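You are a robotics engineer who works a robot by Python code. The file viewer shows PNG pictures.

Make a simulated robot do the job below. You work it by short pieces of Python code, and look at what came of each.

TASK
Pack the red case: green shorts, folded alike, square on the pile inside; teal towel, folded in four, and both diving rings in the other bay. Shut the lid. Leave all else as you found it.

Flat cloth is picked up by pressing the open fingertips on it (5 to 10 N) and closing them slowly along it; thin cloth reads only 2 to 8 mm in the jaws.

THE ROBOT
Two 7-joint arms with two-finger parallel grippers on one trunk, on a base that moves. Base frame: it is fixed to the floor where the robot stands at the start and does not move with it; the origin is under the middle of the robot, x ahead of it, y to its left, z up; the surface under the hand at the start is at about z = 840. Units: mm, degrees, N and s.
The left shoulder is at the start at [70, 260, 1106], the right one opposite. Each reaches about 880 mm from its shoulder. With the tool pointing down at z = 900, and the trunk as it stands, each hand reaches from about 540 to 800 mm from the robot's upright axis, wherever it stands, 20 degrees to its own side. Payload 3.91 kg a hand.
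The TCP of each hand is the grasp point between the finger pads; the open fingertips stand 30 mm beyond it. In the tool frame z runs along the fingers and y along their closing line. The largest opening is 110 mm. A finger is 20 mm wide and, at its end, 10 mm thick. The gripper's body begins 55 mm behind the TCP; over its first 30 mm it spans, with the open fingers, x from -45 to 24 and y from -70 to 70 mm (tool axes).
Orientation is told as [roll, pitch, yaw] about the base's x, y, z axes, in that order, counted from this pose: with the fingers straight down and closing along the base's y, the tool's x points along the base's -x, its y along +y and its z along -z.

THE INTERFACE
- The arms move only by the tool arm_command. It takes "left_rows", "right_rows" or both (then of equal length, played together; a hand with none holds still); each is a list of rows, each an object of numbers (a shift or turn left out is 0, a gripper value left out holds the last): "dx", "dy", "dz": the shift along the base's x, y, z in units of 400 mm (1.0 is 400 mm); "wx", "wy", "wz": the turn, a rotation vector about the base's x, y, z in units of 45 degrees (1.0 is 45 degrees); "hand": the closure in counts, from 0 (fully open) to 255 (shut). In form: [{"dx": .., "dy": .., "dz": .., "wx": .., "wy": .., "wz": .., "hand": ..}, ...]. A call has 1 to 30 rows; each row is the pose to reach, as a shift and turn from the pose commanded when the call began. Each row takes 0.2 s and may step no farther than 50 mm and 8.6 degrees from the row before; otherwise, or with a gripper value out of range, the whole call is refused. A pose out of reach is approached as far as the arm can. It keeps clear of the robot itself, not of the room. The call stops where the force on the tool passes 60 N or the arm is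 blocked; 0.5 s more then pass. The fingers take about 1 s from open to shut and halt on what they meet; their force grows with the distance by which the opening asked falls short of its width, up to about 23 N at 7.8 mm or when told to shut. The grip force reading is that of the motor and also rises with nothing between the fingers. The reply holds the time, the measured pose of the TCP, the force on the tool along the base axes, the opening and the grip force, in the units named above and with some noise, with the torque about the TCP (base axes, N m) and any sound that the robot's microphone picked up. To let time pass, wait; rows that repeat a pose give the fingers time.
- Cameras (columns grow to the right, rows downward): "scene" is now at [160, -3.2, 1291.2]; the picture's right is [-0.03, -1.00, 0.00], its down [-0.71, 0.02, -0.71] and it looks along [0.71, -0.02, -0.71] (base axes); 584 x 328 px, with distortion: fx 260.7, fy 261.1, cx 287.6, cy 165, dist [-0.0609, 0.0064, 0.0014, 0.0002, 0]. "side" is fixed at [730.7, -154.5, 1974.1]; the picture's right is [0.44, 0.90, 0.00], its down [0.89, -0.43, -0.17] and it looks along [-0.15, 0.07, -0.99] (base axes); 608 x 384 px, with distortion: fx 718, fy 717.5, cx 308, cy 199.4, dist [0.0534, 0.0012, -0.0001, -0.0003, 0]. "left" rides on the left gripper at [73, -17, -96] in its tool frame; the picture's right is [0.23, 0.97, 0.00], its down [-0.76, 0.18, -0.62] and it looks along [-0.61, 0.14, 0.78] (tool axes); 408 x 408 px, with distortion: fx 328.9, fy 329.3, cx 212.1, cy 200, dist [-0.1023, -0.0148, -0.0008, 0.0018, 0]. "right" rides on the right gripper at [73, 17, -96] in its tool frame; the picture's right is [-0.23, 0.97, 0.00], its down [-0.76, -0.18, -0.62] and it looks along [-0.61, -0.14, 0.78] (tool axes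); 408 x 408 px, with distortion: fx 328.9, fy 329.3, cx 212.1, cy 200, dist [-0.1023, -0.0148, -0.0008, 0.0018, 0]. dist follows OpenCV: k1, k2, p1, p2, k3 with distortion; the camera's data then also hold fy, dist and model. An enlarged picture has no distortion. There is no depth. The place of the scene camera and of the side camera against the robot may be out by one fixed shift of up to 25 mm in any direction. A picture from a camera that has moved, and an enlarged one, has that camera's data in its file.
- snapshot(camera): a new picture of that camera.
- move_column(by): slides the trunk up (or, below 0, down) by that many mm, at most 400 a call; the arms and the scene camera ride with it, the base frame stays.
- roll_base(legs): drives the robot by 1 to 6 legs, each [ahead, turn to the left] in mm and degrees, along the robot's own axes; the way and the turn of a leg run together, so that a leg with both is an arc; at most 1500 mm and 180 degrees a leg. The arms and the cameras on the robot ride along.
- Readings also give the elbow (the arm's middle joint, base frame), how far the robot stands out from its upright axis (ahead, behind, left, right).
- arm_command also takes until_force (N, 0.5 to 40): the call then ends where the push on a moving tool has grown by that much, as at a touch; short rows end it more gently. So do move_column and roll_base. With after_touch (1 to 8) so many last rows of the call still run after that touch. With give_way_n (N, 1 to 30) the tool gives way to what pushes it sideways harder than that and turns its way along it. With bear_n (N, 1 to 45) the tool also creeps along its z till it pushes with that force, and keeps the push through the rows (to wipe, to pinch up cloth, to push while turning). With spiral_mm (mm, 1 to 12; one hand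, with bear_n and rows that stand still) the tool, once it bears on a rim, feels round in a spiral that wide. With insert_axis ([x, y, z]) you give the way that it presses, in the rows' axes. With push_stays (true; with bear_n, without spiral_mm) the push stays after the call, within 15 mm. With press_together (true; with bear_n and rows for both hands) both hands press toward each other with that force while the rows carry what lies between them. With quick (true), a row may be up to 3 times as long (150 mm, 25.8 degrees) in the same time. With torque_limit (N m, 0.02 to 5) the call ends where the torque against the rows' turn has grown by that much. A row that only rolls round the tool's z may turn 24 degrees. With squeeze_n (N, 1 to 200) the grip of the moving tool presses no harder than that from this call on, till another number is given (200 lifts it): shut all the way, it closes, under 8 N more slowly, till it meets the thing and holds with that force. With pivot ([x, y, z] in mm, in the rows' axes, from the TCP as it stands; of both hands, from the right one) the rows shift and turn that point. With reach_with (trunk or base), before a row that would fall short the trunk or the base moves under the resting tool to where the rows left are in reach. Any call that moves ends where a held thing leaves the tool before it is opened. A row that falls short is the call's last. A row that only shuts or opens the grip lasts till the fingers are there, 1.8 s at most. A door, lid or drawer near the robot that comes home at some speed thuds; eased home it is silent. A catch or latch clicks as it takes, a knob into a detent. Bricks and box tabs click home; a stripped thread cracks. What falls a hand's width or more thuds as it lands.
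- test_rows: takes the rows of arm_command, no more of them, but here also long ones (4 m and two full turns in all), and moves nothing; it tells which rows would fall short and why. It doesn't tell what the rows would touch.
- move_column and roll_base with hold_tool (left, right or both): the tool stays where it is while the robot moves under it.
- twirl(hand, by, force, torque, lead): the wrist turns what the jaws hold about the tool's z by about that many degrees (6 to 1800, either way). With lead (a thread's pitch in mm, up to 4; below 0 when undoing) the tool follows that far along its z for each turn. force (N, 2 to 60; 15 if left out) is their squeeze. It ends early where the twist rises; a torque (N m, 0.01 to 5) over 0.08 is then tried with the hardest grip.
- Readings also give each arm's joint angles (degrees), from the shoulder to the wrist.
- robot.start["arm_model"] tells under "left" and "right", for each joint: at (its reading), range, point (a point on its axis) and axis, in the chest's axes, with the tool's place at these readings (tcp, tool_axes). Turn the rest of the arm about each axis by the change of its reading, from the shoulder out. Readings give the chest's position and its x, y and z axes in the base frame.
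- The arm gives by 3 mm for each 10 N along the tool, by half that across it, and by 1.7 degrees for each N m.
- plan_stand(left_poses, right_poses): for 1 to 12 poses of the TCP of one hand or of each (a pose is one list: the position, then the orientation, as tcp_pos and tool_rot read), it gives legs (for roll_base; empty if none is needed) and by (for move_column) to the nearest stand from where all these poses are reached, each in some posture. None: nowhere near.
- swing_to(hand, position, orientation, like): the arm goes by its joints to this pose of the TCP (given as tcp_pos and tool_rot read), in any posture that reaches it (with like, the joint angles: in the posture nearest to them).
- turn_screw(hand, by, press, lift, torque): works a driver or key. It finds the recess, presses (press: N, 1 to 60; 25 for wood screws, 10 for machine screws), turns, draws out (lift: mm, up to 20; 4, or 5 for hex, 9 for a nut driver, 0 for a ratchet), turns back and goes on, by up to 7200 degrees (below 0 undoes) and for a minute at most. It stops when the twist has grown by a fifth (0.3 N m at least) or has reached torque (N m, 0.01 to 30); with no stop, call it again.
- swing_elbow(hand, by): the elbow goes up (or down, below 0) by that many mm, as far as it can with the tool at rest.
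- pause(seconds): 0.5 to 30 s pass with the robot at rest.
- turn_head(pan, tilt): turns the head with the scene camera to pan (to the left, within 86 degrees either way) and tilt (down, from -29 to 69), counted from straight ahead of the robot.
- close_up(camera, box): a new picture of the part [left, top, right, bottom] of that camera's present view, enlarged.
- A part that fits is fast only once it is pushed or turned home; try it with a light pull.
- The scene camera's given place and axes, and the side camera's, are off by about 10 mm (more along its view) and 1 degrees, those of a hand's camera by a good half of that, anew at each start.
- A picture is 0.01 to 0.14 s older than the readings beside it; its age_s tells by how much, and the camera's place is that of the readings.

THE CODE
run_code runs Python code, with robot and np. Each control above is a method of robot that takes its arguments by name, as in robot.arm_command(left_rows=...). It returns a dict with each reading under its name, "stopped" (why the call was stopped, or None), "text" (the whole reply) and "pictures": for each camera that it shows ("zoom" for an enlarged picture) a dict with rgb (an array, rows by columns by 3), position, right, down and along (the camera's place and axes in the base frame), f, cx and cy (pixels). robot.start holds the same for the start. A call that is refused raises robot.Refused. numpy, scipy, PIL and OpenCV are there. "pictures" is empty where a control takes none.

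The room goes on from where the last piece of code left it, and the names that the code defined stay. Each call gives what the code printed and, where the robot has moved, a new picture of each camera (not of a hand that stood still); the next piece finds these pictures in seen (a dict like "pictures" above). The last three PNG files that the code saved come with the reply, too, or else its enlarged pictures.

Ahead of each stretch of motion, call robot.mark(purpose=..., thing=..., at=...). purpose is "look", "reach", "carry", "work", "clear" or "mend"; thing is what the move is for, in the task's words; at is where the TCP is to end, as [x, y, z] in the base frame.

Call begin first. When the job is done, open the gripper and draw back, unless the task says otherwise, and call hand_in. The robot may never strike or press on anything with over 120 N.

Request:
begin()

```text
The code runs in /workdir/runs/start0.
time: 0.0
left_tcp_pos: [367.4, 121.2, 990.7]
left_tool_rot: [0.0, 0.0, 0.0]
left_force: [0.0, 0.0, 0.0]
left_moment: [0.0, 0.0, 0.0]
left_opening: 109.9
left_grasp_force: 0.0
left_joint angles: [121.5, 20.1, -94.1, 133.3, -73.8, 25.9, -154.1]
left_elbow: [383.0, 361.0, 1295.0]
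right_tcp_pos: [544.4, -292.9, 952.8]
right_tool_rot: [0.0, 0.1, 0.0]
right_force: [0.0, 0.0, 0.0]
right_moment: [0.0, 0.0, 0.0]
right_opening: 109.9
right_grasp_force: 0.0
right_joint angles: [121.8, 33.0, -122.9, 98.2, -72.1, 24.0, 151.4]
right_elbow: [361.0, -444.0, 1267.0]
trunk travel left (down, up): [-616.0, 324.0]
robot x, y, heading: [0.6, -3.1, 0.0]
stands out: [600.0, 280.0, 430.0, 530.0]
chest position: [0.2, -0.1, 1106.0]
chest axes: [[1.0, 0.0, -0.0002], [0.0, 1.0, 0.0001], [0.0002, -0.0001, 1.0]]
head pan, tilt: [-1.6, 45.0]
at 0 s; pictures: scene, right, left, side
```

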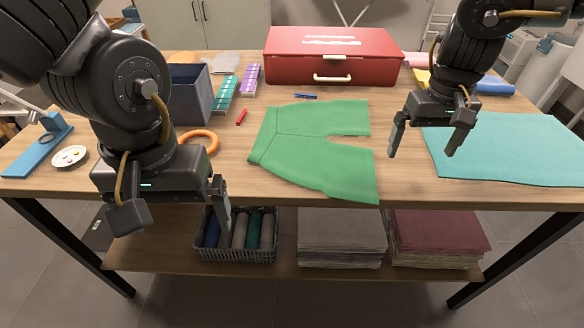

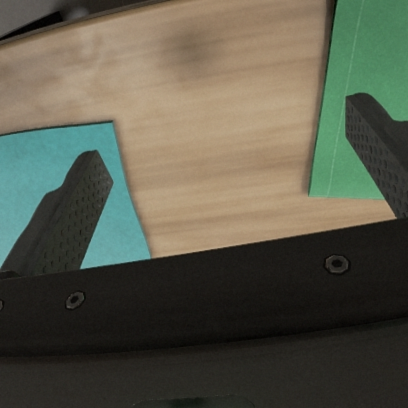

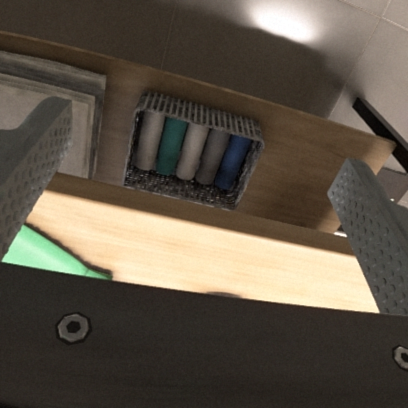

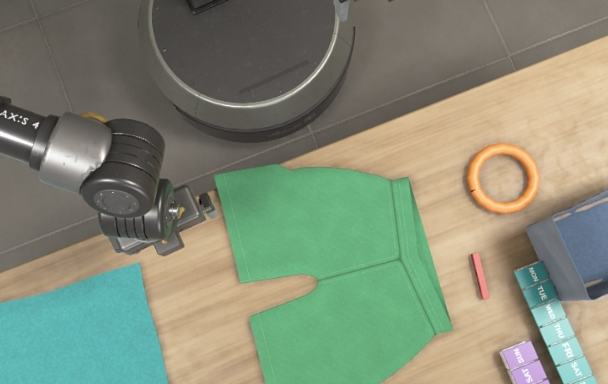

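```python
import numpy as np, cv2, json
from PIL import Image
print(robot.start.keys())
for k,v in robot.start['pictures'].items():
    print(k,{a:(b if a!='rgb' else b.shape) for a,b in v.items()})
print(json.dumps(robot.start['arm_model'])[:3000])
r=robot.close_up(camera='scene',box=[240,10,430,115])
print(r['text'])
r=robot.close_up(camera='scene',box=[380,20,584,140])
r=robot.close_up(camera='scene',box=[100,30,290,170])
```

```text
dict_keys(['stopped', 'text', 'time', 'left_tcp_pos', 'left_tool_rot', 'left_force', 'left_moment', 'left_opening', 'left_grasp_force', 'left_joint angles', 'left_elbow', 'right_tcp_pos', 'right_tool_rot', 'right_force', 'right_moment', 'right_opening', 'right_grasp_force', 'right_joint angles', 'right_elbow', 'trunk travel left (down, up)', 'robot x, y, heading', 'stands out', 'chest position', 'chest axes', 'head pan, tilt', 'pictures', 'arm_model'])
scene {'position': array([ 160. ,   -3.2, 1291.2]), 'right': array([-0.0286, -0.9996,  0.    ]), 'down': array([-0.7066,  0.0203, -0.7074]), 'along': array([ 0.7071, -0.0202, -0.7069]), 'f': 260.7, 'cx': 287.6, 'cy': 165.0, 'fy': 261.1, 'dist': array([-0.0609,  0.0064,  0.0014,  0.0002,  0.    ]), 'model': 'radial', 'age_s': 0.048, 'rgb': (328, 584, 3)}
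right {'position': array([ 470.9, -276.2, 1048.9]), 'right': array([0.228 , 0.9737, 0.0011]), 'down': array([ 0.7623, -0.1792,  0.622 ]), 'along': array([ 0.6058, -0.141 , -0.783 ]), 'f': 328.9, 'cx': 212.1, 'cy': 200.0, 'fy': 329.3, 'dist': array([-0.1023, -0.0148, -0.0008,  0.0018,  0.    ]), 'model': 'radial', 'age_s': 0.026, 'rgb': (408, 408, 3)}
left {'position': array([ 295.6,  105. , 1086.2]), 'right': array([-0.226 ,  0.9741,  0.0017]), 'down': array([0.7612, 0.1755, 0.6243]), 'along': array([ 0.608 ,  0.1424, -0.7811]), 'f': 328.9, 'cx': 212.1, 'cy': 200.0, 'fy': 329.3, 'dist': array([-0.1023, -0.0148, -0.0008,  0.0018,  0.    ]), 'model': 'radial', 'age_s': 0.042, 'rgb': (408, 408, 3)}
side {'position': array([ 730.7, -154.5, 1974.1]), 'right': array([0.4374, 0.8993, 0.    ]), 'down': array([ 0.8865, -0.4312, -0.168 ]), 'along': array([-0.1511,  0.0735, -0.9858]), 'f': 718.0, 'cx': 308.0, 'cy': 199.4, 'fy': 717.5, 'dist': array([ 0.0534,  0.0012, -0.0001, -0.0003,  0.    ]), 'model': 'radial', 'age_s': 0.047, 'rgb': (384, 608, 3)}
{"left": {"at": [121.48, 20.07, -94.14, 133.32, -73.83, 25.89, -154.14], "range": [[-66.0, 170.0], [-23.0, 147.0], [-147.0, 147.0], [2.0, 144.0], [-84.0, 84.0], [-115.0, 115.0], [-172.0, 172.0]], "point": [[69.8, 187.9, 0.1], [69.8, 260.2, 0.1], [160.7, 299.2, 55.8], [383.1, 361.0, 189.4], [336.3, 136.0, 144.6], [366.8, 121.3, 74.9], [366.9, 121.3, 19.9]], "axis": [[0.0, -1.0, 0.0001], [-0.5224, 0.0, 0.8527], [-0.8009, -0.3432, -0.4906], [0.4999, 0.0677, -0.8634], [-0.8088, 0.3931, -0.4374], [0.4367, 0.8996, 0.0009], [-0.0012, -0.0004, 1.0]], "slides": [false, false, false, false, false, false, false], "tcp": [367.1, 121.3, -115.1], "tool_axes": [[-1.0, 0.0006, -0.0012], [0.0006, 1.0, 0.0004], [0.0012, 0.0004, -1.0]]}, "right": {"at":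 [121.79, 32.95, -122.86, 98.21, -72.12, 24.03, 151.38], "range": [[-66.0, 170.0], [-23.0, 147.0], [-147.0, 147.0], [2.0, 144.0], [-84.0, 84.0], [-115.0, 115.0], [-172.0, 172.0]], "point": [[69.8, -187.7, 0.1], [69.8, -260.1, 0.1], [150.8, -321.8, 50.3], [360.6, -444.0, 160.6], [516.7, -277.7, 107.9], [544.3, -292.8, 37.1], [544.2, -292.8, -17.9]], "axis": [[0.0, -1.0, 0.0001], [0.527, 0.0, -0.8499], [0.7132, -0.5439, 0.4422], [-0.1919, 0.4553, 0.8694], [0.8022, -0.4376, 0.4062], [0.4792, 0.8777, -0.0007], [-0.0013, -0.0001, -1.0]], "slides": [false, false, false, false, false, false, false], "tcp": [544.1, -292.8, -152.9], "tool_axes": [[-1.0, 0.0003, 0.0013], [0.0003, 1.0, -0.0001], [-0.0013, -0.0001, -1.0]]}}
2.93 times; it has an f, cx and cy of its own
at 0 s; pictures: 002_zoom.png, 003_zoom.png, 004_zoom.png
```

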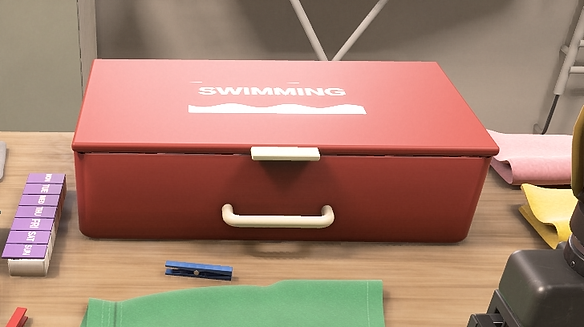

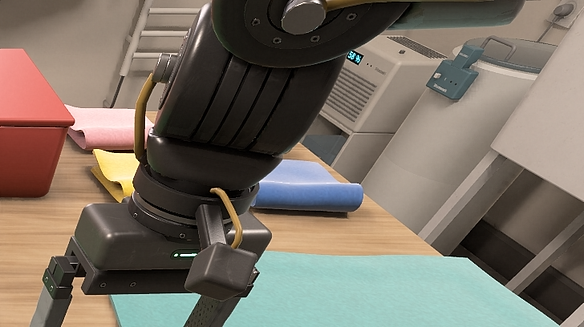

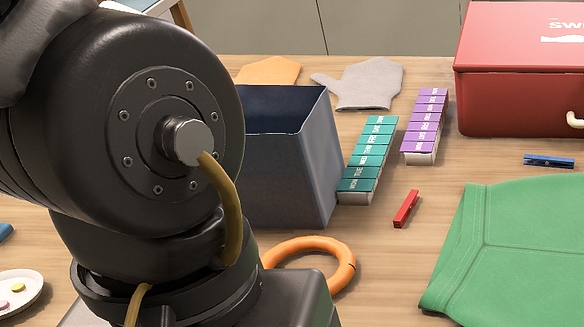

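```python
def Kof(p):
    return np.array([[p['f'],0,p['cx']],[0,p.get('fy',p['f']),p['cy']],[0,0,1.]])
def Dof(p):
    d=p.get('dist',None)
    return np.zeros(5) if d is None else np.array(d,float)
def ray(p,u,v):
    x=cv2.undistortPoints(np.array([[[u,v]]],float),Kof(p),Dof(p))[0,0]
    d=x[0]*np.array(p['right'])+x[1]*np.array(p['down'])+np.array(p['along'])
    return np.array(p['position'],float),d/np.linalg.norm(d)
def bp(p,u,v,z=840):
    o,d=ray(p,u,v); t=(z-o[2])/d[2]; return o+t*d
def proj(p,P):
    P=np.atleast_2d(np.array(P,float))-np.array(p['position'])
    R=np.array([p['right'],p['down'],p['along']])
    c=P@R.T
    uv,_=cv2.projectPoints(c,np.zeros(3),np.zeros(3),Kof(p),Dof(p))
    return uv[:,0,:]
def tri(obs):
    A=np.zeros((3,3));b=np.zeros(3)
    rs=[]
    for p,u,v in obs:
        o,d=ray(p,u,v);M=np.eye(3)-np.outer(d,d);A+=M;b+=M@o;rs.append((o,d))
    X=np.linalg.solve(A,b)
    return X,[float(np.linalg.norm(np.cross(X-o,d))) for o,d in rs]
def ortho(p,x0,x1,y0,y1,z=840,s=1.0,name=None,grid=50):
    # top view: up = +x, left = +y
    xs=np.arange(x1,x0,-1/s); ys=np.arange(y1,y0,-1/s)
    X,Y=np.meshgrid(xs,ys,indexing='ij')
    P=np.stack([X.ravel(),Y.ravel(),np.full(X.size,z)],1)
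    Q=P-np.array(p['position']); R=np.array([p['right'],p['down'],p['along']]); c=Q@R.T
    a=c[:,0]/c[:,2]; b=c[:,1]/c[:,2]; r2=a*a+b*b; k=Dof(p)
    rad=1+k[0]*r2+k[1]*r2*r2+k[4]*r2**3
    ad=a*rad+2*k[2]*a*b+k[3]*(r2+2*a*a); bd=b*rad+k[2]*(r2+2*b*b)+2*k[3]*a*b
    K=Kof(p); u=K[0,0]*ad+K[0,2]; v=K[1,1]*bd+K[1,2]
    bad=(c[:,2]<=0)|(r2>2.6); u[bad]=-10; v[bad]=-10
    im=cv2.remap(np.ascontiguousarray(p['rgb']),u.reshape(X.shape).astype(np.float32),v.reshape(X.shape).astype(np.float32),cv2.INTER_CUBIC)
    if grid:
        ov=im.copy()
        for gx in range(int(np.ceil(x0/grid))*grid,int(x1)+1,grid):
            r_=int(round((x1-gx)*s)); cv2.line(ov,(0,r_),(im.shape[1],r_),(255,255,255),1)
        for gy in range(int(np.ceil(y0/grid))*grid,int(y1)+1,grid):
            c_=int(round((y1-gy)*s)); cv2.line(ov,(c_,0),(c_,im.shape[0]),(255,255,255),1)
        im=cv2.addWeighted(im,0.75,ov,0.25,0)
        for gx in range(int(np.ceil(x0/grid))*grid,int(x1)+1,grid):
            r_=int(round((x1-gx)*s)); cv2.putText(im,str(gx),(2,r_-2),0,0.38,(255,255,0),1,cv2.LINE_AA)
        for gy in range(int(np.ceil(y0/grid))*grid,int(y1)+1,grid):
            c_=int(round((y1-gy)*s)); cv2.putText(im,str(gy),(c_+2,12),0,0.38,(255,255,0),1,cv2.LINE_AA)
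    if name: Image.fromarray(im).save(name)
    return im
S0=robot.start['pictures']
ortho(S0['scene'],400,1300,-900,800,s=0.8,name='o_scene.png',grid=100)
ortho(S0['side'],350,950,-650,400,s=1.2,name='o_side.png')
# correspondences
pairs={'hemN_out':((379,204),(215,175)),'hemN_in':((373,149),(239,283)),'hemF_in':((370,135),(250,315)),'waistN':((247,160),(408,177)),'waistF':((268,107),(452,329)),'towelNL':((439,177),(139,263)),'ring':((199,141),(503,178))}
for k,(a,b) in pairs.items():
    print(k,bp(S0['scene'],*a).round(),bp(S0['side'],*b).round(),tri([(S0['scene'],*a),(S0['side'],*b)]))
print(bp(S0['right'],113,121),bp(S0['right'],309,195))
```

```text
hemN_out [ 488. -209.  840.] [ 456. -187.  840.] (array([ 462.76055405, -189.18586434,  875.79763459]), [3.3716233438565806, 3.371623343856605])
hemN_in [ 664. -242.  840.] [ 629. -226.  840.] (array([ 631.43420646, -224.97002793,  869.8322304 ]), [1.3736329501424305, 1.3736329501424458])
hemF_in [ 723. -249.  840.] [ 682. -231.  840.] (array([ 682.62062471, -230.09300802,  872.68323383]), [1.3292130883193873, 1.3292130883194642])
waistN [632.  85. 840.] [594.  91. 840.] (array([598.30701566,  81.09556589, 872.71184833]), [2.555837604483582, 2.555837604483629])
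waistF [872.  38. 840.] [838.  42. 840.] (array([835.4282773 ,  36.88208628, 863.52331043]), [0.5630066082649601, 0.563006608264972])
towelNL [ 561. -376.  840.] [ 532. -353.  840.] (array([ 535.84238035, -350.19757549,  868.97870218]), [2.134324183170824, 2.1343241831706807])
ring [711. 222. 840.] [662. 227. 840.] (array([665.3757233 , 208.62908781, 878.176765  ]), [4.966001243513174, 4.966001243513127])
[ 549.08772157 -364.66395325  840.        ] [ 645.44295779 -236.43862919  840.        ]
at 0 s; pictures: o_scene.png, o_side.png
```

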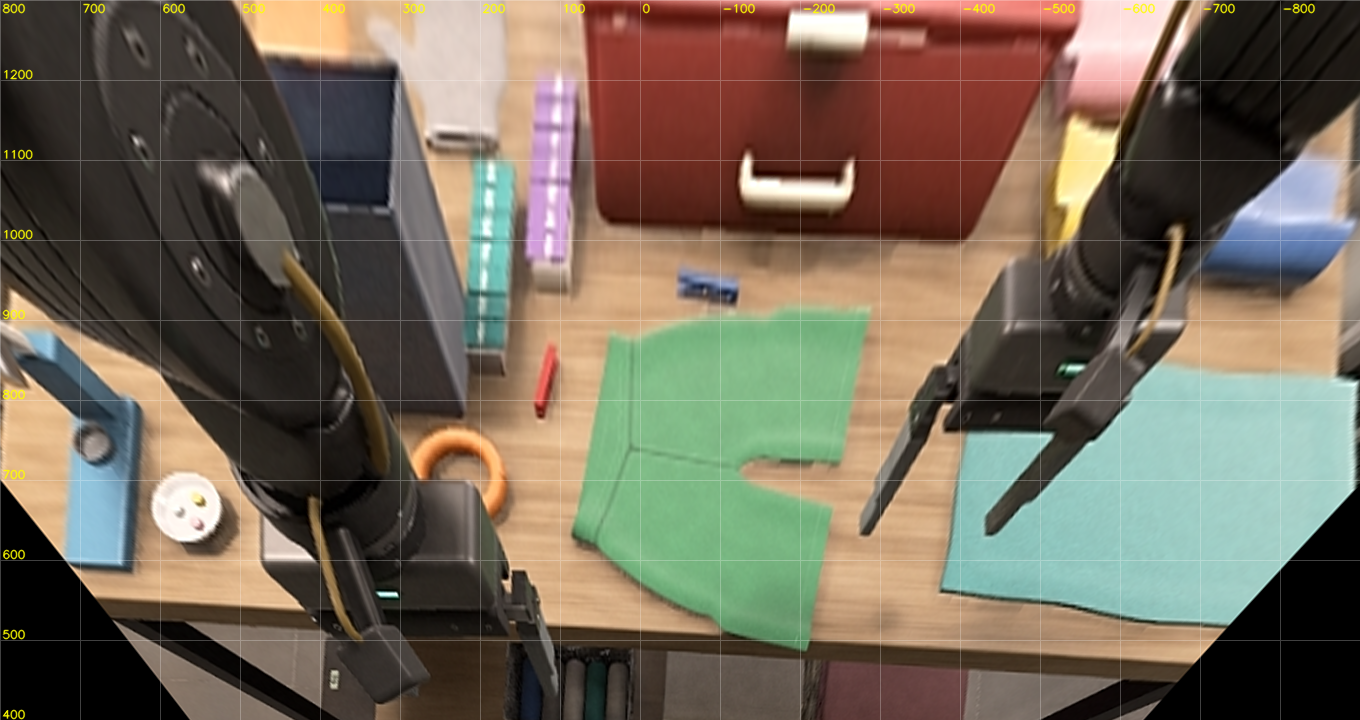

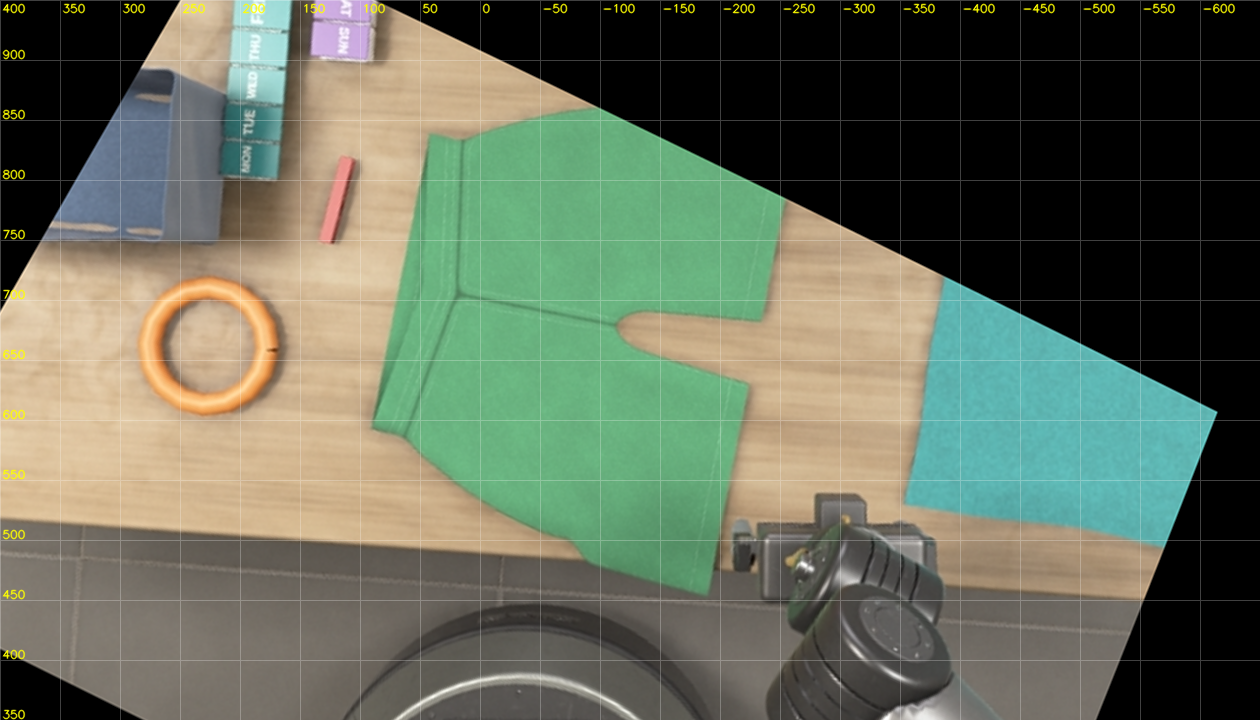

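```python
r=robot.close_up(camera='scene',box=[60,170,530,328])
r=robot.close_up(camera='side',box=[110,0,400,180])
r=robot.close_up(camera='scene',box=[0,0,200,200])
sc=S0['scene']; sd=S0['side']; L=S0['left']
# shelf: basket
for z in [100,200,300,400]:
    print(z,'shelf front L',bp(sc,100,267,z).round(),'R',bp(sc,483,281,z).round(),'basket',bp(sc,277,262,z).round(), 'leftcam',bp(L,143,95,z).round(), bp(L,0,31,z).round(),bp(L,395,141,z).round())
print('legs',bp(sc,132,296,0).round(),bp(sc,452,308,0).round())
for z in [0,100,200,300,400]:
    print(z,'base',bp(sd,240,143,z).round(),bp(sd,137,30,z).round(),bp(sd,355,30,z).round())
for P,o in [([1100,-60,900],[0,0,0]),([1100,-60,900],[0,-25,0]),([1100,-280,900],[0,0,0]),([1000,-170,960],[0,-60,0]),([1250,-170,1200],[0,-90,0])]:
    print(P,o,robot.plan_stand(right_poses=[P+o])['text'])
```

```text
100 shelf front L [689. 881. 100.] R [ 571. -918.  100.] basket [704.  32. 100.] leftcam [706. -18. 100.] [ 588. -463.  100.] [666. 844. 100.]
200 shelf front L [645. 806. 200.] R [ 536. -841.  200.] basket [659.  29. 200.] leftcam [665.  -6. 200.] [ 559. -405.  200.] [628. 769. 200.]
300 shelf front L [600. 732. 300.] R [ 502. -764.  300.] basket [613.  26. 300.] leftcam [623.   7. 300.] [ 529. -348.  300.] [591. 694. 300.]
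400 shelf front L [556. 658. 400.] R [ 467. -688.  400.] basket [567.  23. 400.] leftcam [581.  19. 400.] [ 499. -290.  400.] [553. 619. 400.]
legs [590. 729.   0.] [ 492. -777.    0.]
0 base [ 199. -109.    0.] [-234. -234.    0.] [ 40. 333.  -0.]
100 base [ 226. -112.  100.] [-185. -230.  100.] [ 75. 308. 100.]
200 base [ 253. -114.  200.] [-137. -226.  200.] [110. 284. 200.]
300 base [ 280. -116.  300.] [ -88. -222.  300.] [145. 259. 300.]
400 base [ 306. -118.  400.] [ -39. -218.  400.] [180. 234. 400.]
[1100, -60, 900] [0, 0, 0] legs: [[525.0, 0.0]]
by: 0.0
[1100, -60, 900] [0, -25, 0] legs: [[450.0, 0.0]]
by: 0.0
[1100, -280, 900] [0, 0, 0] legs: [[525.0, 0.0]]
by: 0.0
[1000, -170, 960] [0, -60, 0] legs: [[225.0, 0.0]]
by: 0.0
[1250, -170, 1200] [0, -90, 0] legs: [[0.0, 9.5], [456.2, 0.0], [0.0, -9.5]]
by: 0.0
at 0 s; pictures: scene, side, 005_zoom.png, 006_zoom.png, 007_zoom.png
```

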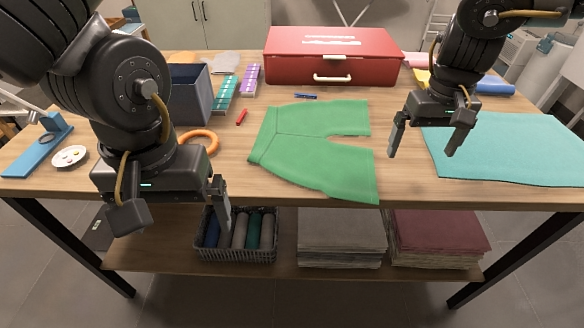

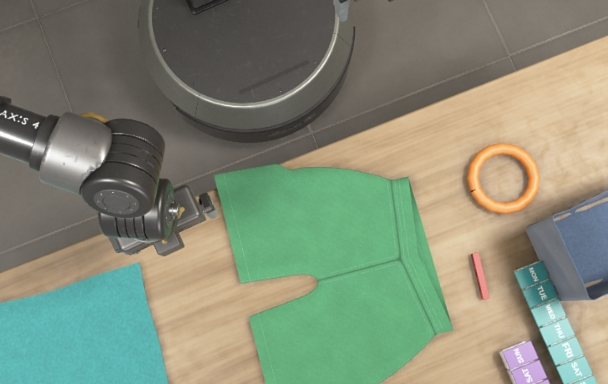

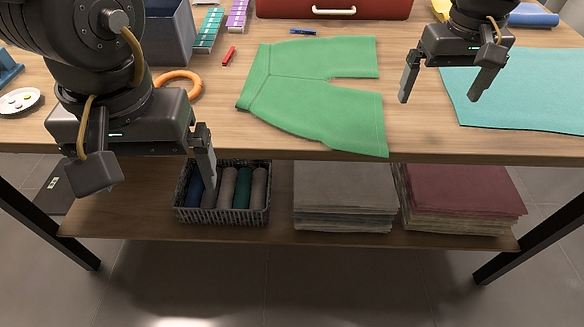

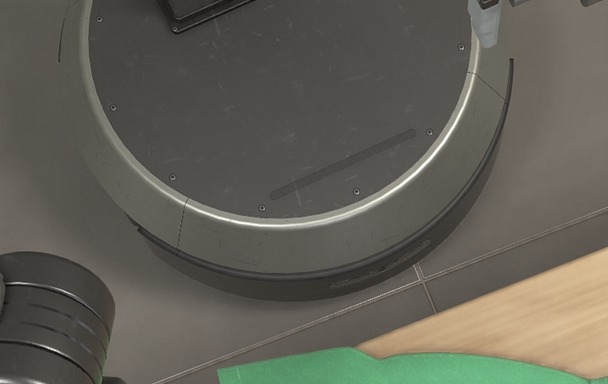

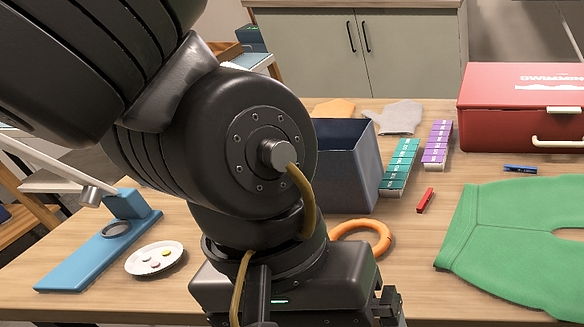

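```python
Z1=robot.close_up(camera='scene',box=[290,40,385,95])['pictures']['zoom']
Z2=robot.close_up(camera='scene',box=[370,90,490,165])['pictures']['zoom']
Z3=robot.close_up(camera='scene',box=[160,165,280,245])['pictures']['zoom']
print({a:(b if a!='rgb' else b.shape) for a,b in Z1.items()})
from scipy.spatial.transform import Rotation as Rot
R0=np.diag([-1.,1,-1])
def toolR(rpy): return Rot.from_euler('xyz',rpy,degrees=True).as_matrix()@R0
def rpy_of(R): return Rot.from_matrix(R@R0.T).as_euler('xyz',degrees=True)
st=robot.start
for h,Z in [('right',Z2),('left',Z3)]:
    P=np.array(st[h+'_tcp_pos']);R=toolR(st[h+'_tool_rot'])
    for sy in (-1,1):
        pts=[P+R@np.array([x,sy*y,30]) for x in(-10,10) for y in (55,65)]
        print(h,sy,proj(Z,pts).round(1).tolist())
```

```text
{'position': array([ 160. ,   -3.2, 1291.2]), 'right': array([-0.0286, -0.9996,  0.    ]), 'down': array([-0.7066,  0.0203, -0.7074]), 'along': array([ 0.7071, -0.0202, -0.7069]), 'f': 1479.0, 'cx': 2.2, 'cy': 726.1, 'age_s': 0.048, 'rgb': (327, 584, 3)}
right -1 [[342.0, 277.4], [361.6, 277.0], [360.8, 304.9], [381.0, 304.5]]
right 1 [[124.8, 281.6], [105.0, 282.0], [137.9, 309.4], [117.6, 309.8]]
left -1 [[363.6, 221.7], [390.8, 221.1], [357.4, 270.0], [385.6, 269.2]]
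left 1 [[62.2, 229.1], [34.7, 229.8], [44.5, 277.9], [15.9, 278.6]]
at 0 s; pictures: 014_zoom.png, 015_zoom.png, 016_zoom.png
```

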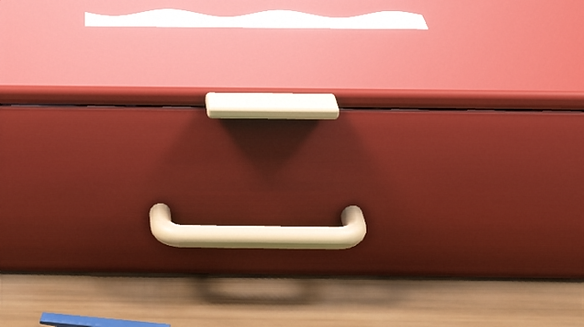

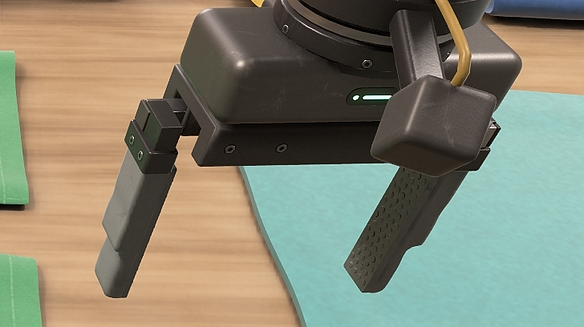

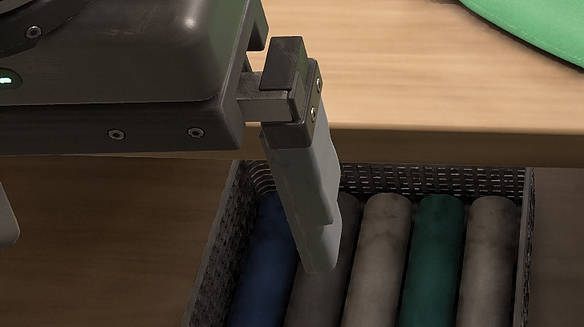

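```python
def zoom(cam,box,name=None,up=1):
    Z=robot.close_up(camera=cam,box=box)['pictures']['zoom']
    if name:
        im=Image.fromarray(Z['rgb']); 
        if up!=1: im=im.resize((int(im.width*up),int(im.height*up)),Image.LANCZOS)
        im.save(name)
    return Z
ZA=zoom('scene',[225,85,400,215],'a.png',2)
ZB=zoom('side',[120,150,300,330],'b.png',2)
ZC=zoom('side',[380,130,608,350],'c.png',2)
```

```text
at 0 s; pictures: a.png, b.png, c.png
```

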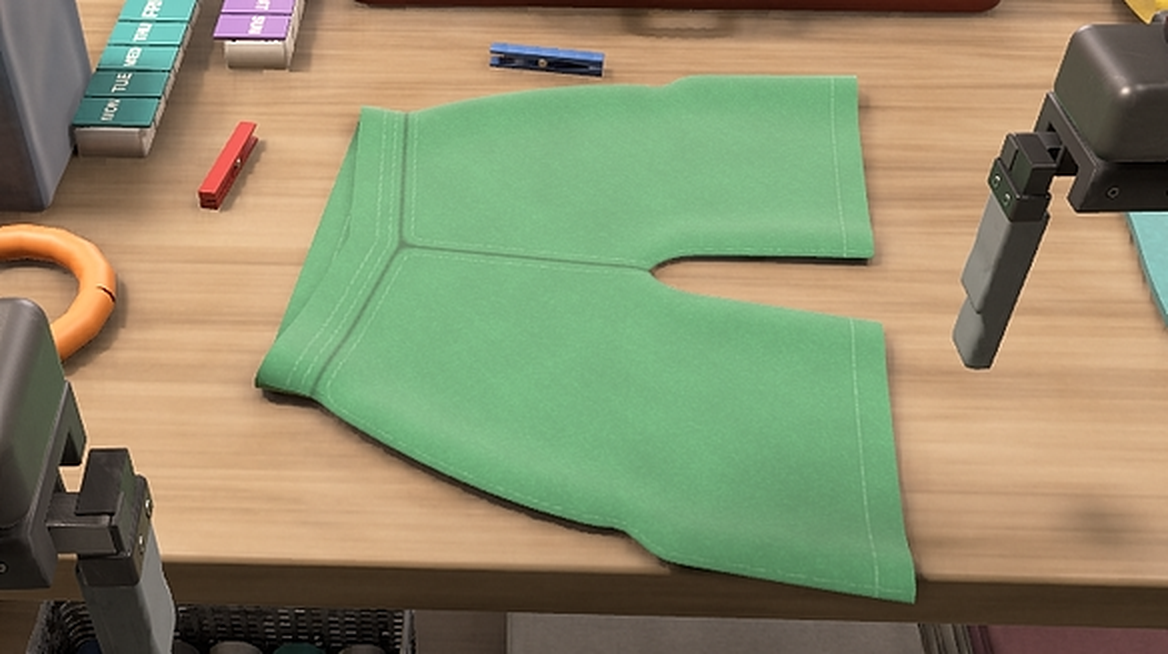

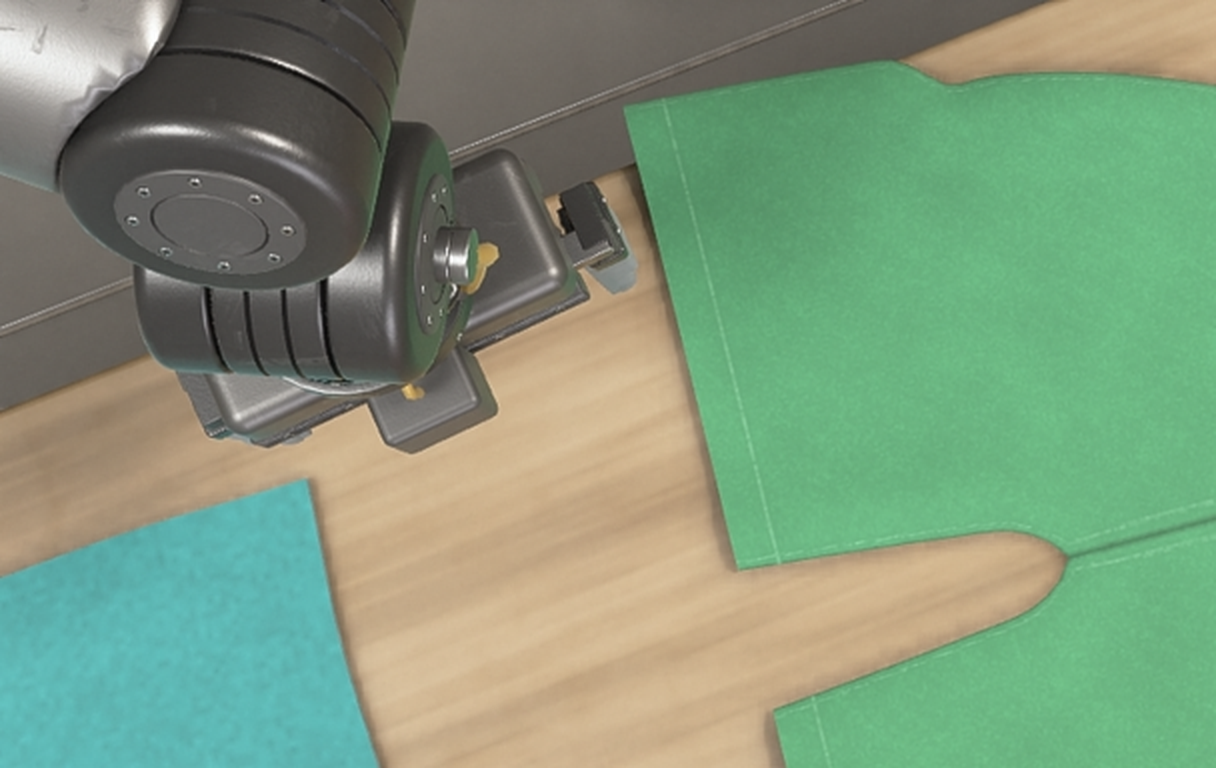

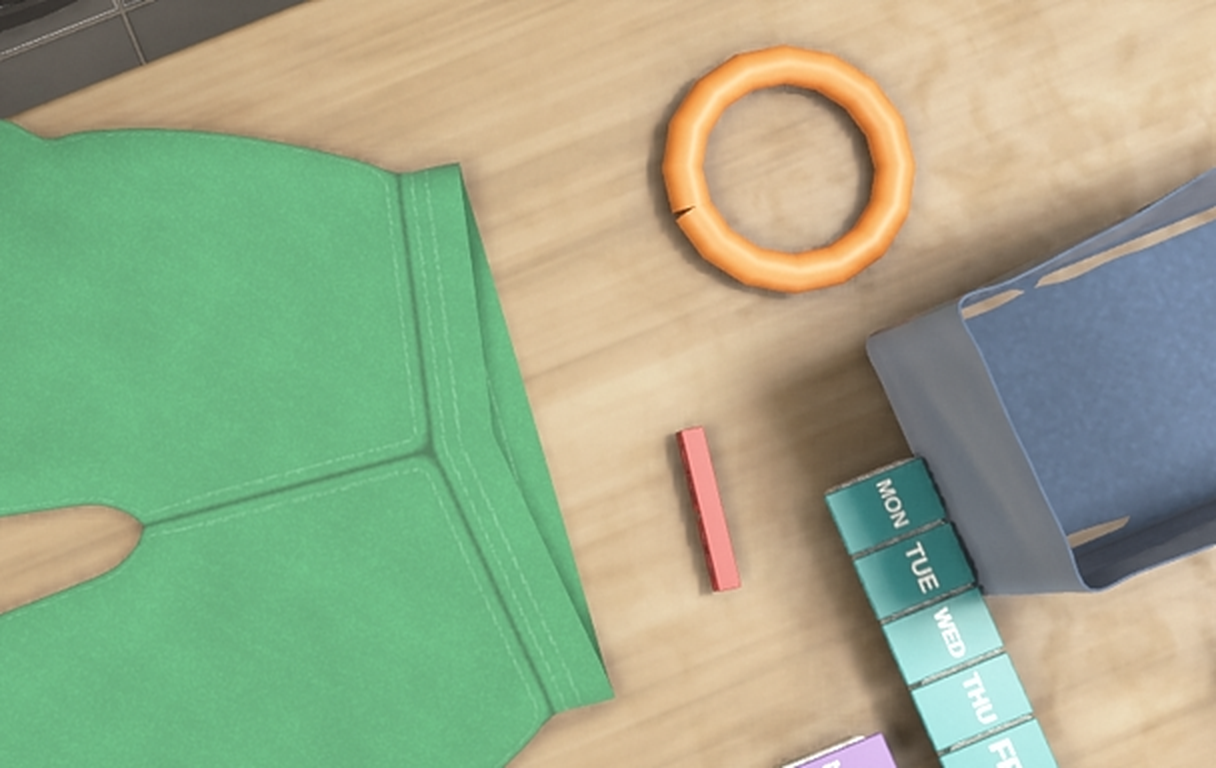

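```python
ZR=zoom('right',[0,0,408,408],'a.png',2)
ZL=zoom('left',[0,0,408,408],'b.png',2)
ZK=zoom('scene',[255,15,415,100],'c.png',2)
for h,Z in [('right',ZR),('left',ZL)]:
    P=np.array(st[h+'_tcp_pos']);R=toolR(st[h+'_tool_rot'])
    for sy in (-1,1):
        pts=[P+R@np.array([x,sy*y,30]) for x in(-10,10) for y in (55,65)]
        print(h,sy,(2*proj(Z,pts)).round(1).tolist())
```

```text
right -1 [[247.0, 389.2], [213.8, 395.7], [214.0, 329.2], [178.4, 336.8]]
right 1 [[655.0, 309.7], [696.5, 301.7], [655.8, 235.3], [701.2, 225.7]]
left -1 [[202.3, 303.9], [160.2, 295.8], [200.9, 228.0], [154.9, 218.3]]
left 1 [[615.0, 383.3], [648.5, 389.8], [648.2, 322.2], [684.2, 329.8]]
at 0 s; pictures: a.png, b.png, c.png
```

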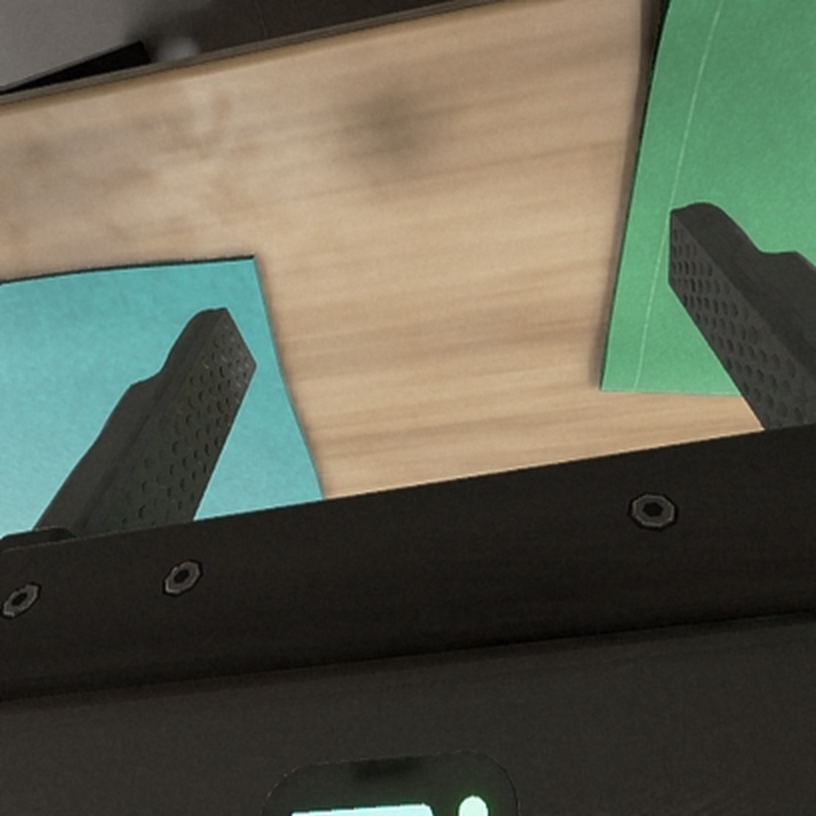

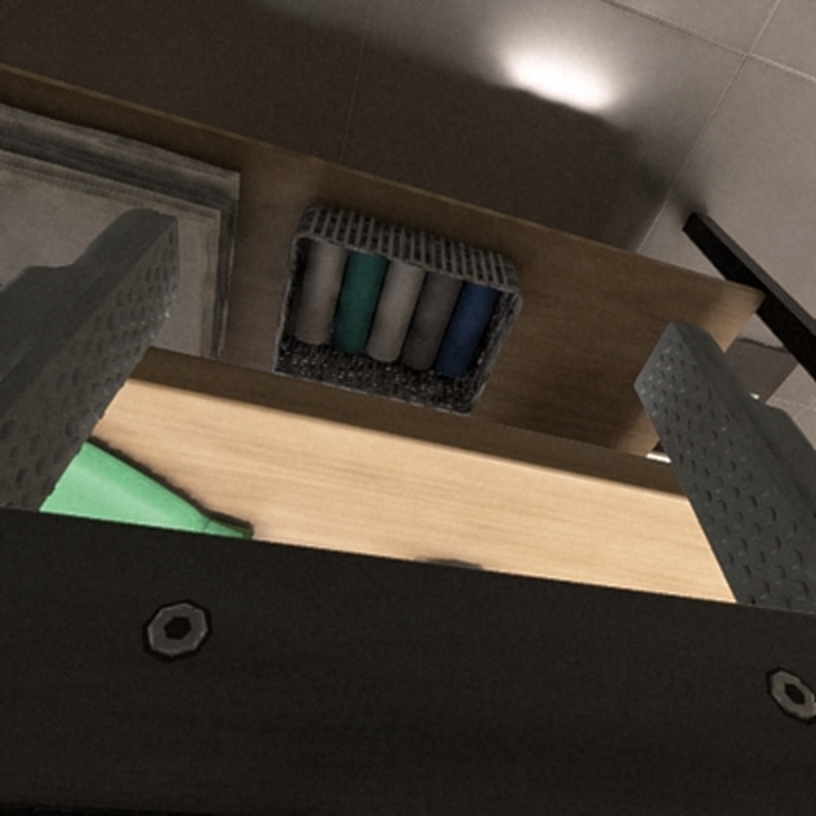

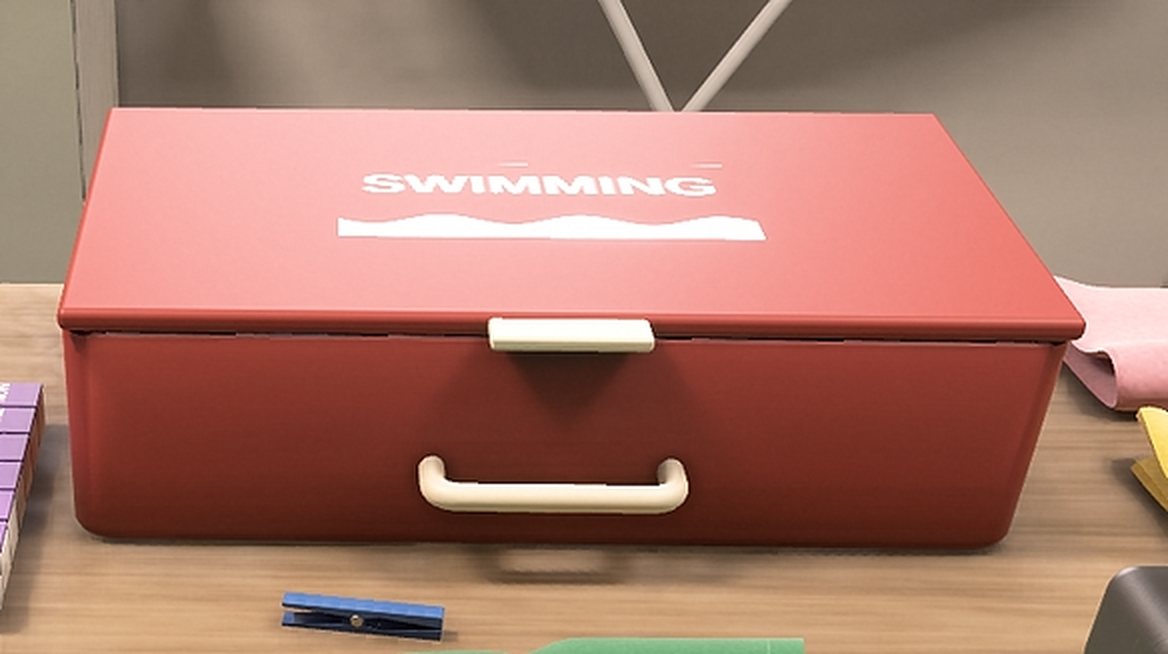

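```python
from scipy.optimize import least_squares
CAMS=['scene','side','left','right']
CAL={c:np.zeros(6) for c in CAMS}; CAL['shift']=np.zeros(3)
def cor(p,cam,cal=None):
    cal=CAL if cal is None else cal
    d=cal[cam]; R=np.array([p['right'],p['down'],p['along']],float)
    U,_,Vt=np.linalg.svd(R); R=U@Vt
    q=dict(p); q['position']=np.array(p['position'],float)+R.T@d[:3]+(cal['shift'] if cam in('scene','side') else 0)
    R2=Rot.from_rotvec(np.radians(d[3:])).as_matrix()@R
    q['right'],q['down'],q['along']=R2
    return q
OBS=[]  # (cam,pic,u,v,point name or xyz, sigma px)
PRI={}  # name -> (height over table, sigma)
def ob(cam,p,u,v,pt,s=1,sg=1.5): OBS.append((cam,p,u/s,v/s,pt,sg))
def tip(st,h,x,y,z=30): return np.array(st[h+'_tcp_pos'])+toolR(st[h+'_tool_rot'])@np.array([x,y,z])
for u,v,x,y in [(256,365,-10,-55),(224,308,10,-55),(669,283,-10,55),(671,211,10,55)]: ob('right',ZR,u,v,tip(st,'right',x,y),2,2)
for u,v,x,y in [(178,290,-10,-55),(177,217,10,-55),(634,385,-10,55),(671,321,10,55)]: ob('left',ZL,u,v,tip(st,'left',x,y),2,2)
for u,v,x,y in [(362,293,10,-55),(344,265,-10,-55),(127,297,10,55),(106,297,10,65),(94,268,-10,65)]: ob('scene',Z2,u,v,tip(st,'right',x,y),1,3)
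for u,v,x,y in [(307,275,10,-55),(336,273,10,-65)]: ob('scene',Z3,u,v,tip(st,'left',x,y),1,3)
ob('right',ZR,254,257,'tw',2);ob('right',ZR,601,389,'hNi',2)
for n,(u,v) in dict(hNo=(915,601),hNi=(881,323),hFi=(873,257),cr=(650,270),sm=(402,243),wN=(256,381),wF=(361,108),rn=(106,293)).items(): ob('scene',ZA,u,v,n,2)
for n,(u,v) in dict(hNo=(625,107),hNi=(737,570),hFi=(774,711),cr=(1067,556),tw=(308,479)).items(): ob('side',ZB,u,v,n,2)
for n,(u,v) in dict(wN=(459,163),wF=(613,697),sm=(430,452),rn=(683,212)).items(): ob('side',ZC,u,v,n,2)
ob('scene',sc,439,177,'tw',1,1)
ob('side',ZB,616,294,tip(st,'right',-10,55),2,4)
ob('left',ZL,252,530,'wN',2,4)
PRI.update(tw=(3,1.5),hNi=(6,3),hFi=(6,3),cr=(5,3),sm=(6,3),wN=(6,3),wF=(6,3),rn=(15,4))
TZ=[840.,10.]
def ba(verbose=True):
    global CAL,PTS,ZT
    names=sorted({o[4] for o in OBS if isinstance(o[4],str)})
    X0=[]
    for n in names:
        oo=[(cor(o[1],o[0]),o[2],o[3]) for o in OBS if isinstance(o[4],str) and o[4]==n]
        X0.append(bp(*oo[0],840+PRI[n][0]) if n in PRI else tri(oo)[0])
    x0=np.concatenate([CAL[c] for c in CAMS]+[CAL['shift'],[840.],np.ravel(X0)])
    def un(x):
        cal={c:x[6*i:6*i+6] for i,c in enumerate(CAMS)};cal['shift']=x[24:27]
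        return cal,x[27],dict(zip(names,x[28:].reshape(-1,3)))
    def f(x):
        cal,zt,P=un(x);r=[];cache={}
        for cam,p,u,v,pt,sg in OBS:
            if id(p) not in cache: cache[id(p)]=cor(p,cam,cal)
            r+=list((proj(cache[id(p)],P[pt] if isinstance(pt,str) else pt)[0]-[u,v])/sg)
        for c in CAMS: r+=list(cal[c]/(np.array([7,7,12,.8,.8,.8]) if c in('scene','side') else np.array([4,4,6,.5,.5,.5])))
        r+=list(cal['shift']/10);r.append((zt-TZ[0])/TZ[1])
        for n in names:
            if n in PRI: r.append((P[n][2]-zt-PRI[n][0])/PRI[n][1])
        return np.array(r)
    s=least_squares(f,x0,loss='soft_l1',f_scale=2.)
    CAL,ZT,PTS=un(s.x)
    if verbose:
        for c in CAL: print(c,CAL[c].round(2))
        print('table',round(ZT,1)); print({n:PTS[n].round(1).tolist() for n in names})
        res=f(s.x)[:2*len(OBS)].reshape(-1,2)
        print('big res',[(OBS[i][0],OBS[i][4] if isinstance(OBS[i][4],str) else 'tip',res[i].round(1).tolist()) for i in range(len(OBS)) if np.abs(res[i]).max()>1.5])
ba()
k=cor(ZK,'scene')
a=bp(k,90/2,536/2,ZT);b=bp(k,995/2,548/2,ZT);print('bottom',a,b)
for z in (940,950,960,970):
    print(z,[bp(k,u/2,v/2,z).round().tolist() for u,v in [(60,312),(1085,325),(112,108),(933,114),(490,334),(655,336)]])
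```

```text
scene [ 2.59  0.84  9.44  0.19  0.   -0.11]
side [-1.14  2.64  3.79  0.56  0.2   0.6 ]
left [-1.700e-01 -9.900e-01  1.294e+01  1.000e-01 -1.000e-02  1.900e-01]
right [-2.03  5.2   0.74  0.23  0.38 -0.01]
shift [  6.56 -10.73 -10.05]
table 839.2
{'cr': [696.7, -132.6, 843.3], 'hFi': [701.8, -251.5, 844.6], 'hNi': [650.2, -242.3, 844.2], 'hNo': [478.1, -209.6, 848.1], 'rn': [674.7, 145.2, 853.4], 'sm': [722.1, -3.3, 844.3], 'tw': [553.5, -370.4, 842.3], 'wF': [852.2, 21.2, 845.4], 'wN': [611.9, 65.6, 848.7]}
big res [('left', 'tip', [0.6, 1.8])]
bottom [994.09135146  29.3263943  839.21682341] [ 968.27119877 -402.32034307  839.21682341]
940 [[1009.0, 37.0, 940.0], [980.0, -417.0, 940.0], [1289.0, 19.0, 940.0], [1263.0, -434.0, 940.0], [979.0, -152.0, 940.0], [974.0, -224.0, 940.0]]
950 [[984.0, 36.0, 950.0], [956.0, -405.0, 950.0], [1256.0, 18.0, 950.0], [1231.0, -421.0, 950.0], [955.0, -148.0, 950.0], [950.0, -218.0, 950.0]]
960 [[959.0, 34.0, 960.0], [931.0, -393.0, 960.0], [1222.0, 17.0, 960.0], [1198.0, -409.0, 960.0], [931.0, -144.0, 960.0], [926.0, -212.0, 960.0]]
970 [[934.0, 33.0, 970.0], [907.0, -381.0, 970.0], [1189.0, 16.0, 970.0], [1165.0, -396.0, 970.0], [907.0, -140.0, 970.0], [902.0, -206.0, 970.0]]
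at 0 s; pictures: none, as the robot has not moved
```

```python
ZS=zoom('scene',[70,230,170,310],'a.png',2)
ZS2=zoom('scene',[420,240,520,320],'b.png',2)
AM=robot.start['arm_model']
def fk(h,q,full=False):
    m=AM[h];R=np.eye(3);t=np.zeros(3);pts=[];axs=[]
    for i in range(7):
        p=np.array(m['point'][i]);a=np.array(m['axis'][i]);a=a/np.linalg.norm(a)
        pts.append(R@p+t);axs.append(R@a)
        Ri=Rot.from_rotvec(a*np.radians(q[i]-m['at'][i])).as_matrix()
        t=R@(p-Ri@p)+t;R=R@Ri
    P=R@np.array(m['tcp'])+t; T=R@np.array(m['tool_axes']).T
    return (P,T,np.array(pts),np.array(axs)) if full else (P,T)
def ik(h,P,T,q0=None,margin=3,n=60):
    m=AM[h];lo=np.array(m['range'])[:,0]+margin;hi=np.array(m['range'])[:,1]-margin
    q=np.clip(np.array(m['at'] if q0 is None else q0,float),lo,hi)
    for it in range(n):
        p,t,pts,axs=fk(h,q,True)
        e=np.concatenate([P-p,200*Rot.from_matrix(T@t.T).as_rotvec()])
        if np.linalg.norm(e)<0.3: break
        J=np.concatenate([np.cross(axs,p-pts),200*axs],1).T
        act=np.ones(7)
        for _ in range(3):
            Ja=J*act
            dq=np.degrees(Ja.T@np.linalg.solve(Ja@Ja.T+15**2*np.eye(6),e))
            bad=((q<=lo+1e-6)&(dq<0))|((q>=hi-1e-6)&(dq>0))
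            if not bad.any(): break
            act[bad]=0
        dq*=min(1,20/max(1e-9,np.abs(dq).max()))
        q=np.clip(q+dq,lo,hi)
    p,t=fk(h,q)
    return q,np.linalg.norm(P-p),np.degrees(np.linalg.norm(Rot.from_matrix(T@t.T).as_rotvec()))
def Rz(a): return Rot.from_euler('z',a,degrees=True).as_matrix()
def ikw(h,P,rpy,stand,q0=None):
    # stand=(x,y,heading,chest z)
    Rb=Rz(stand[2]);T=toolR(rpy) if np.size(rpy)==3 else rpy
    return ik(h,Rb.T@(np.array(P,float)-[stand[0],stand[1],stand[3]]),Rb.T@T,q0)
for cz in (1030,1106,1200):
  for pitch in (0,-15,-30,-45,-60,-90):
    out=[]
    for y in (-260,-100,100):
        best=0
        q=None
        for x in range(560,1000,10):
            q,e,a=ikw('right',[x,y,900],[0,pitch,0],(0,0,0,cz),q)
            if e<2 and a<1: best=x
        out.append(best)
    print(cz,pitch,out)
```

```text
1030 0 [690, 680, 0]
1030 -15 [770, 750, 590]
1030 -30 [830, 810, 660]
1030 -45 [880, 860, 760]
1030 -60 [920, 900, 810]
1030 -90 [930, 920, 820]
1106 0 [710, 690, 0]
1106 -15 [780, 750, 600]
1106 -30 [840, 810, 680]
1106 -45 [880, 870, 770]
1106 -60 [910, 890, 800]
1106 -90 [910, 900, 800]
1200 0 [710, 690, 0]
1200 -15 [770, 750, 600]
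1200 -30 [830, 800, 710]
1200 -45 [870, 850, 750]
1200 -60 [890, 870, 780]
1200 -90 [880, 860, 750]
at 0 s; pictures: a.png, b.png
```

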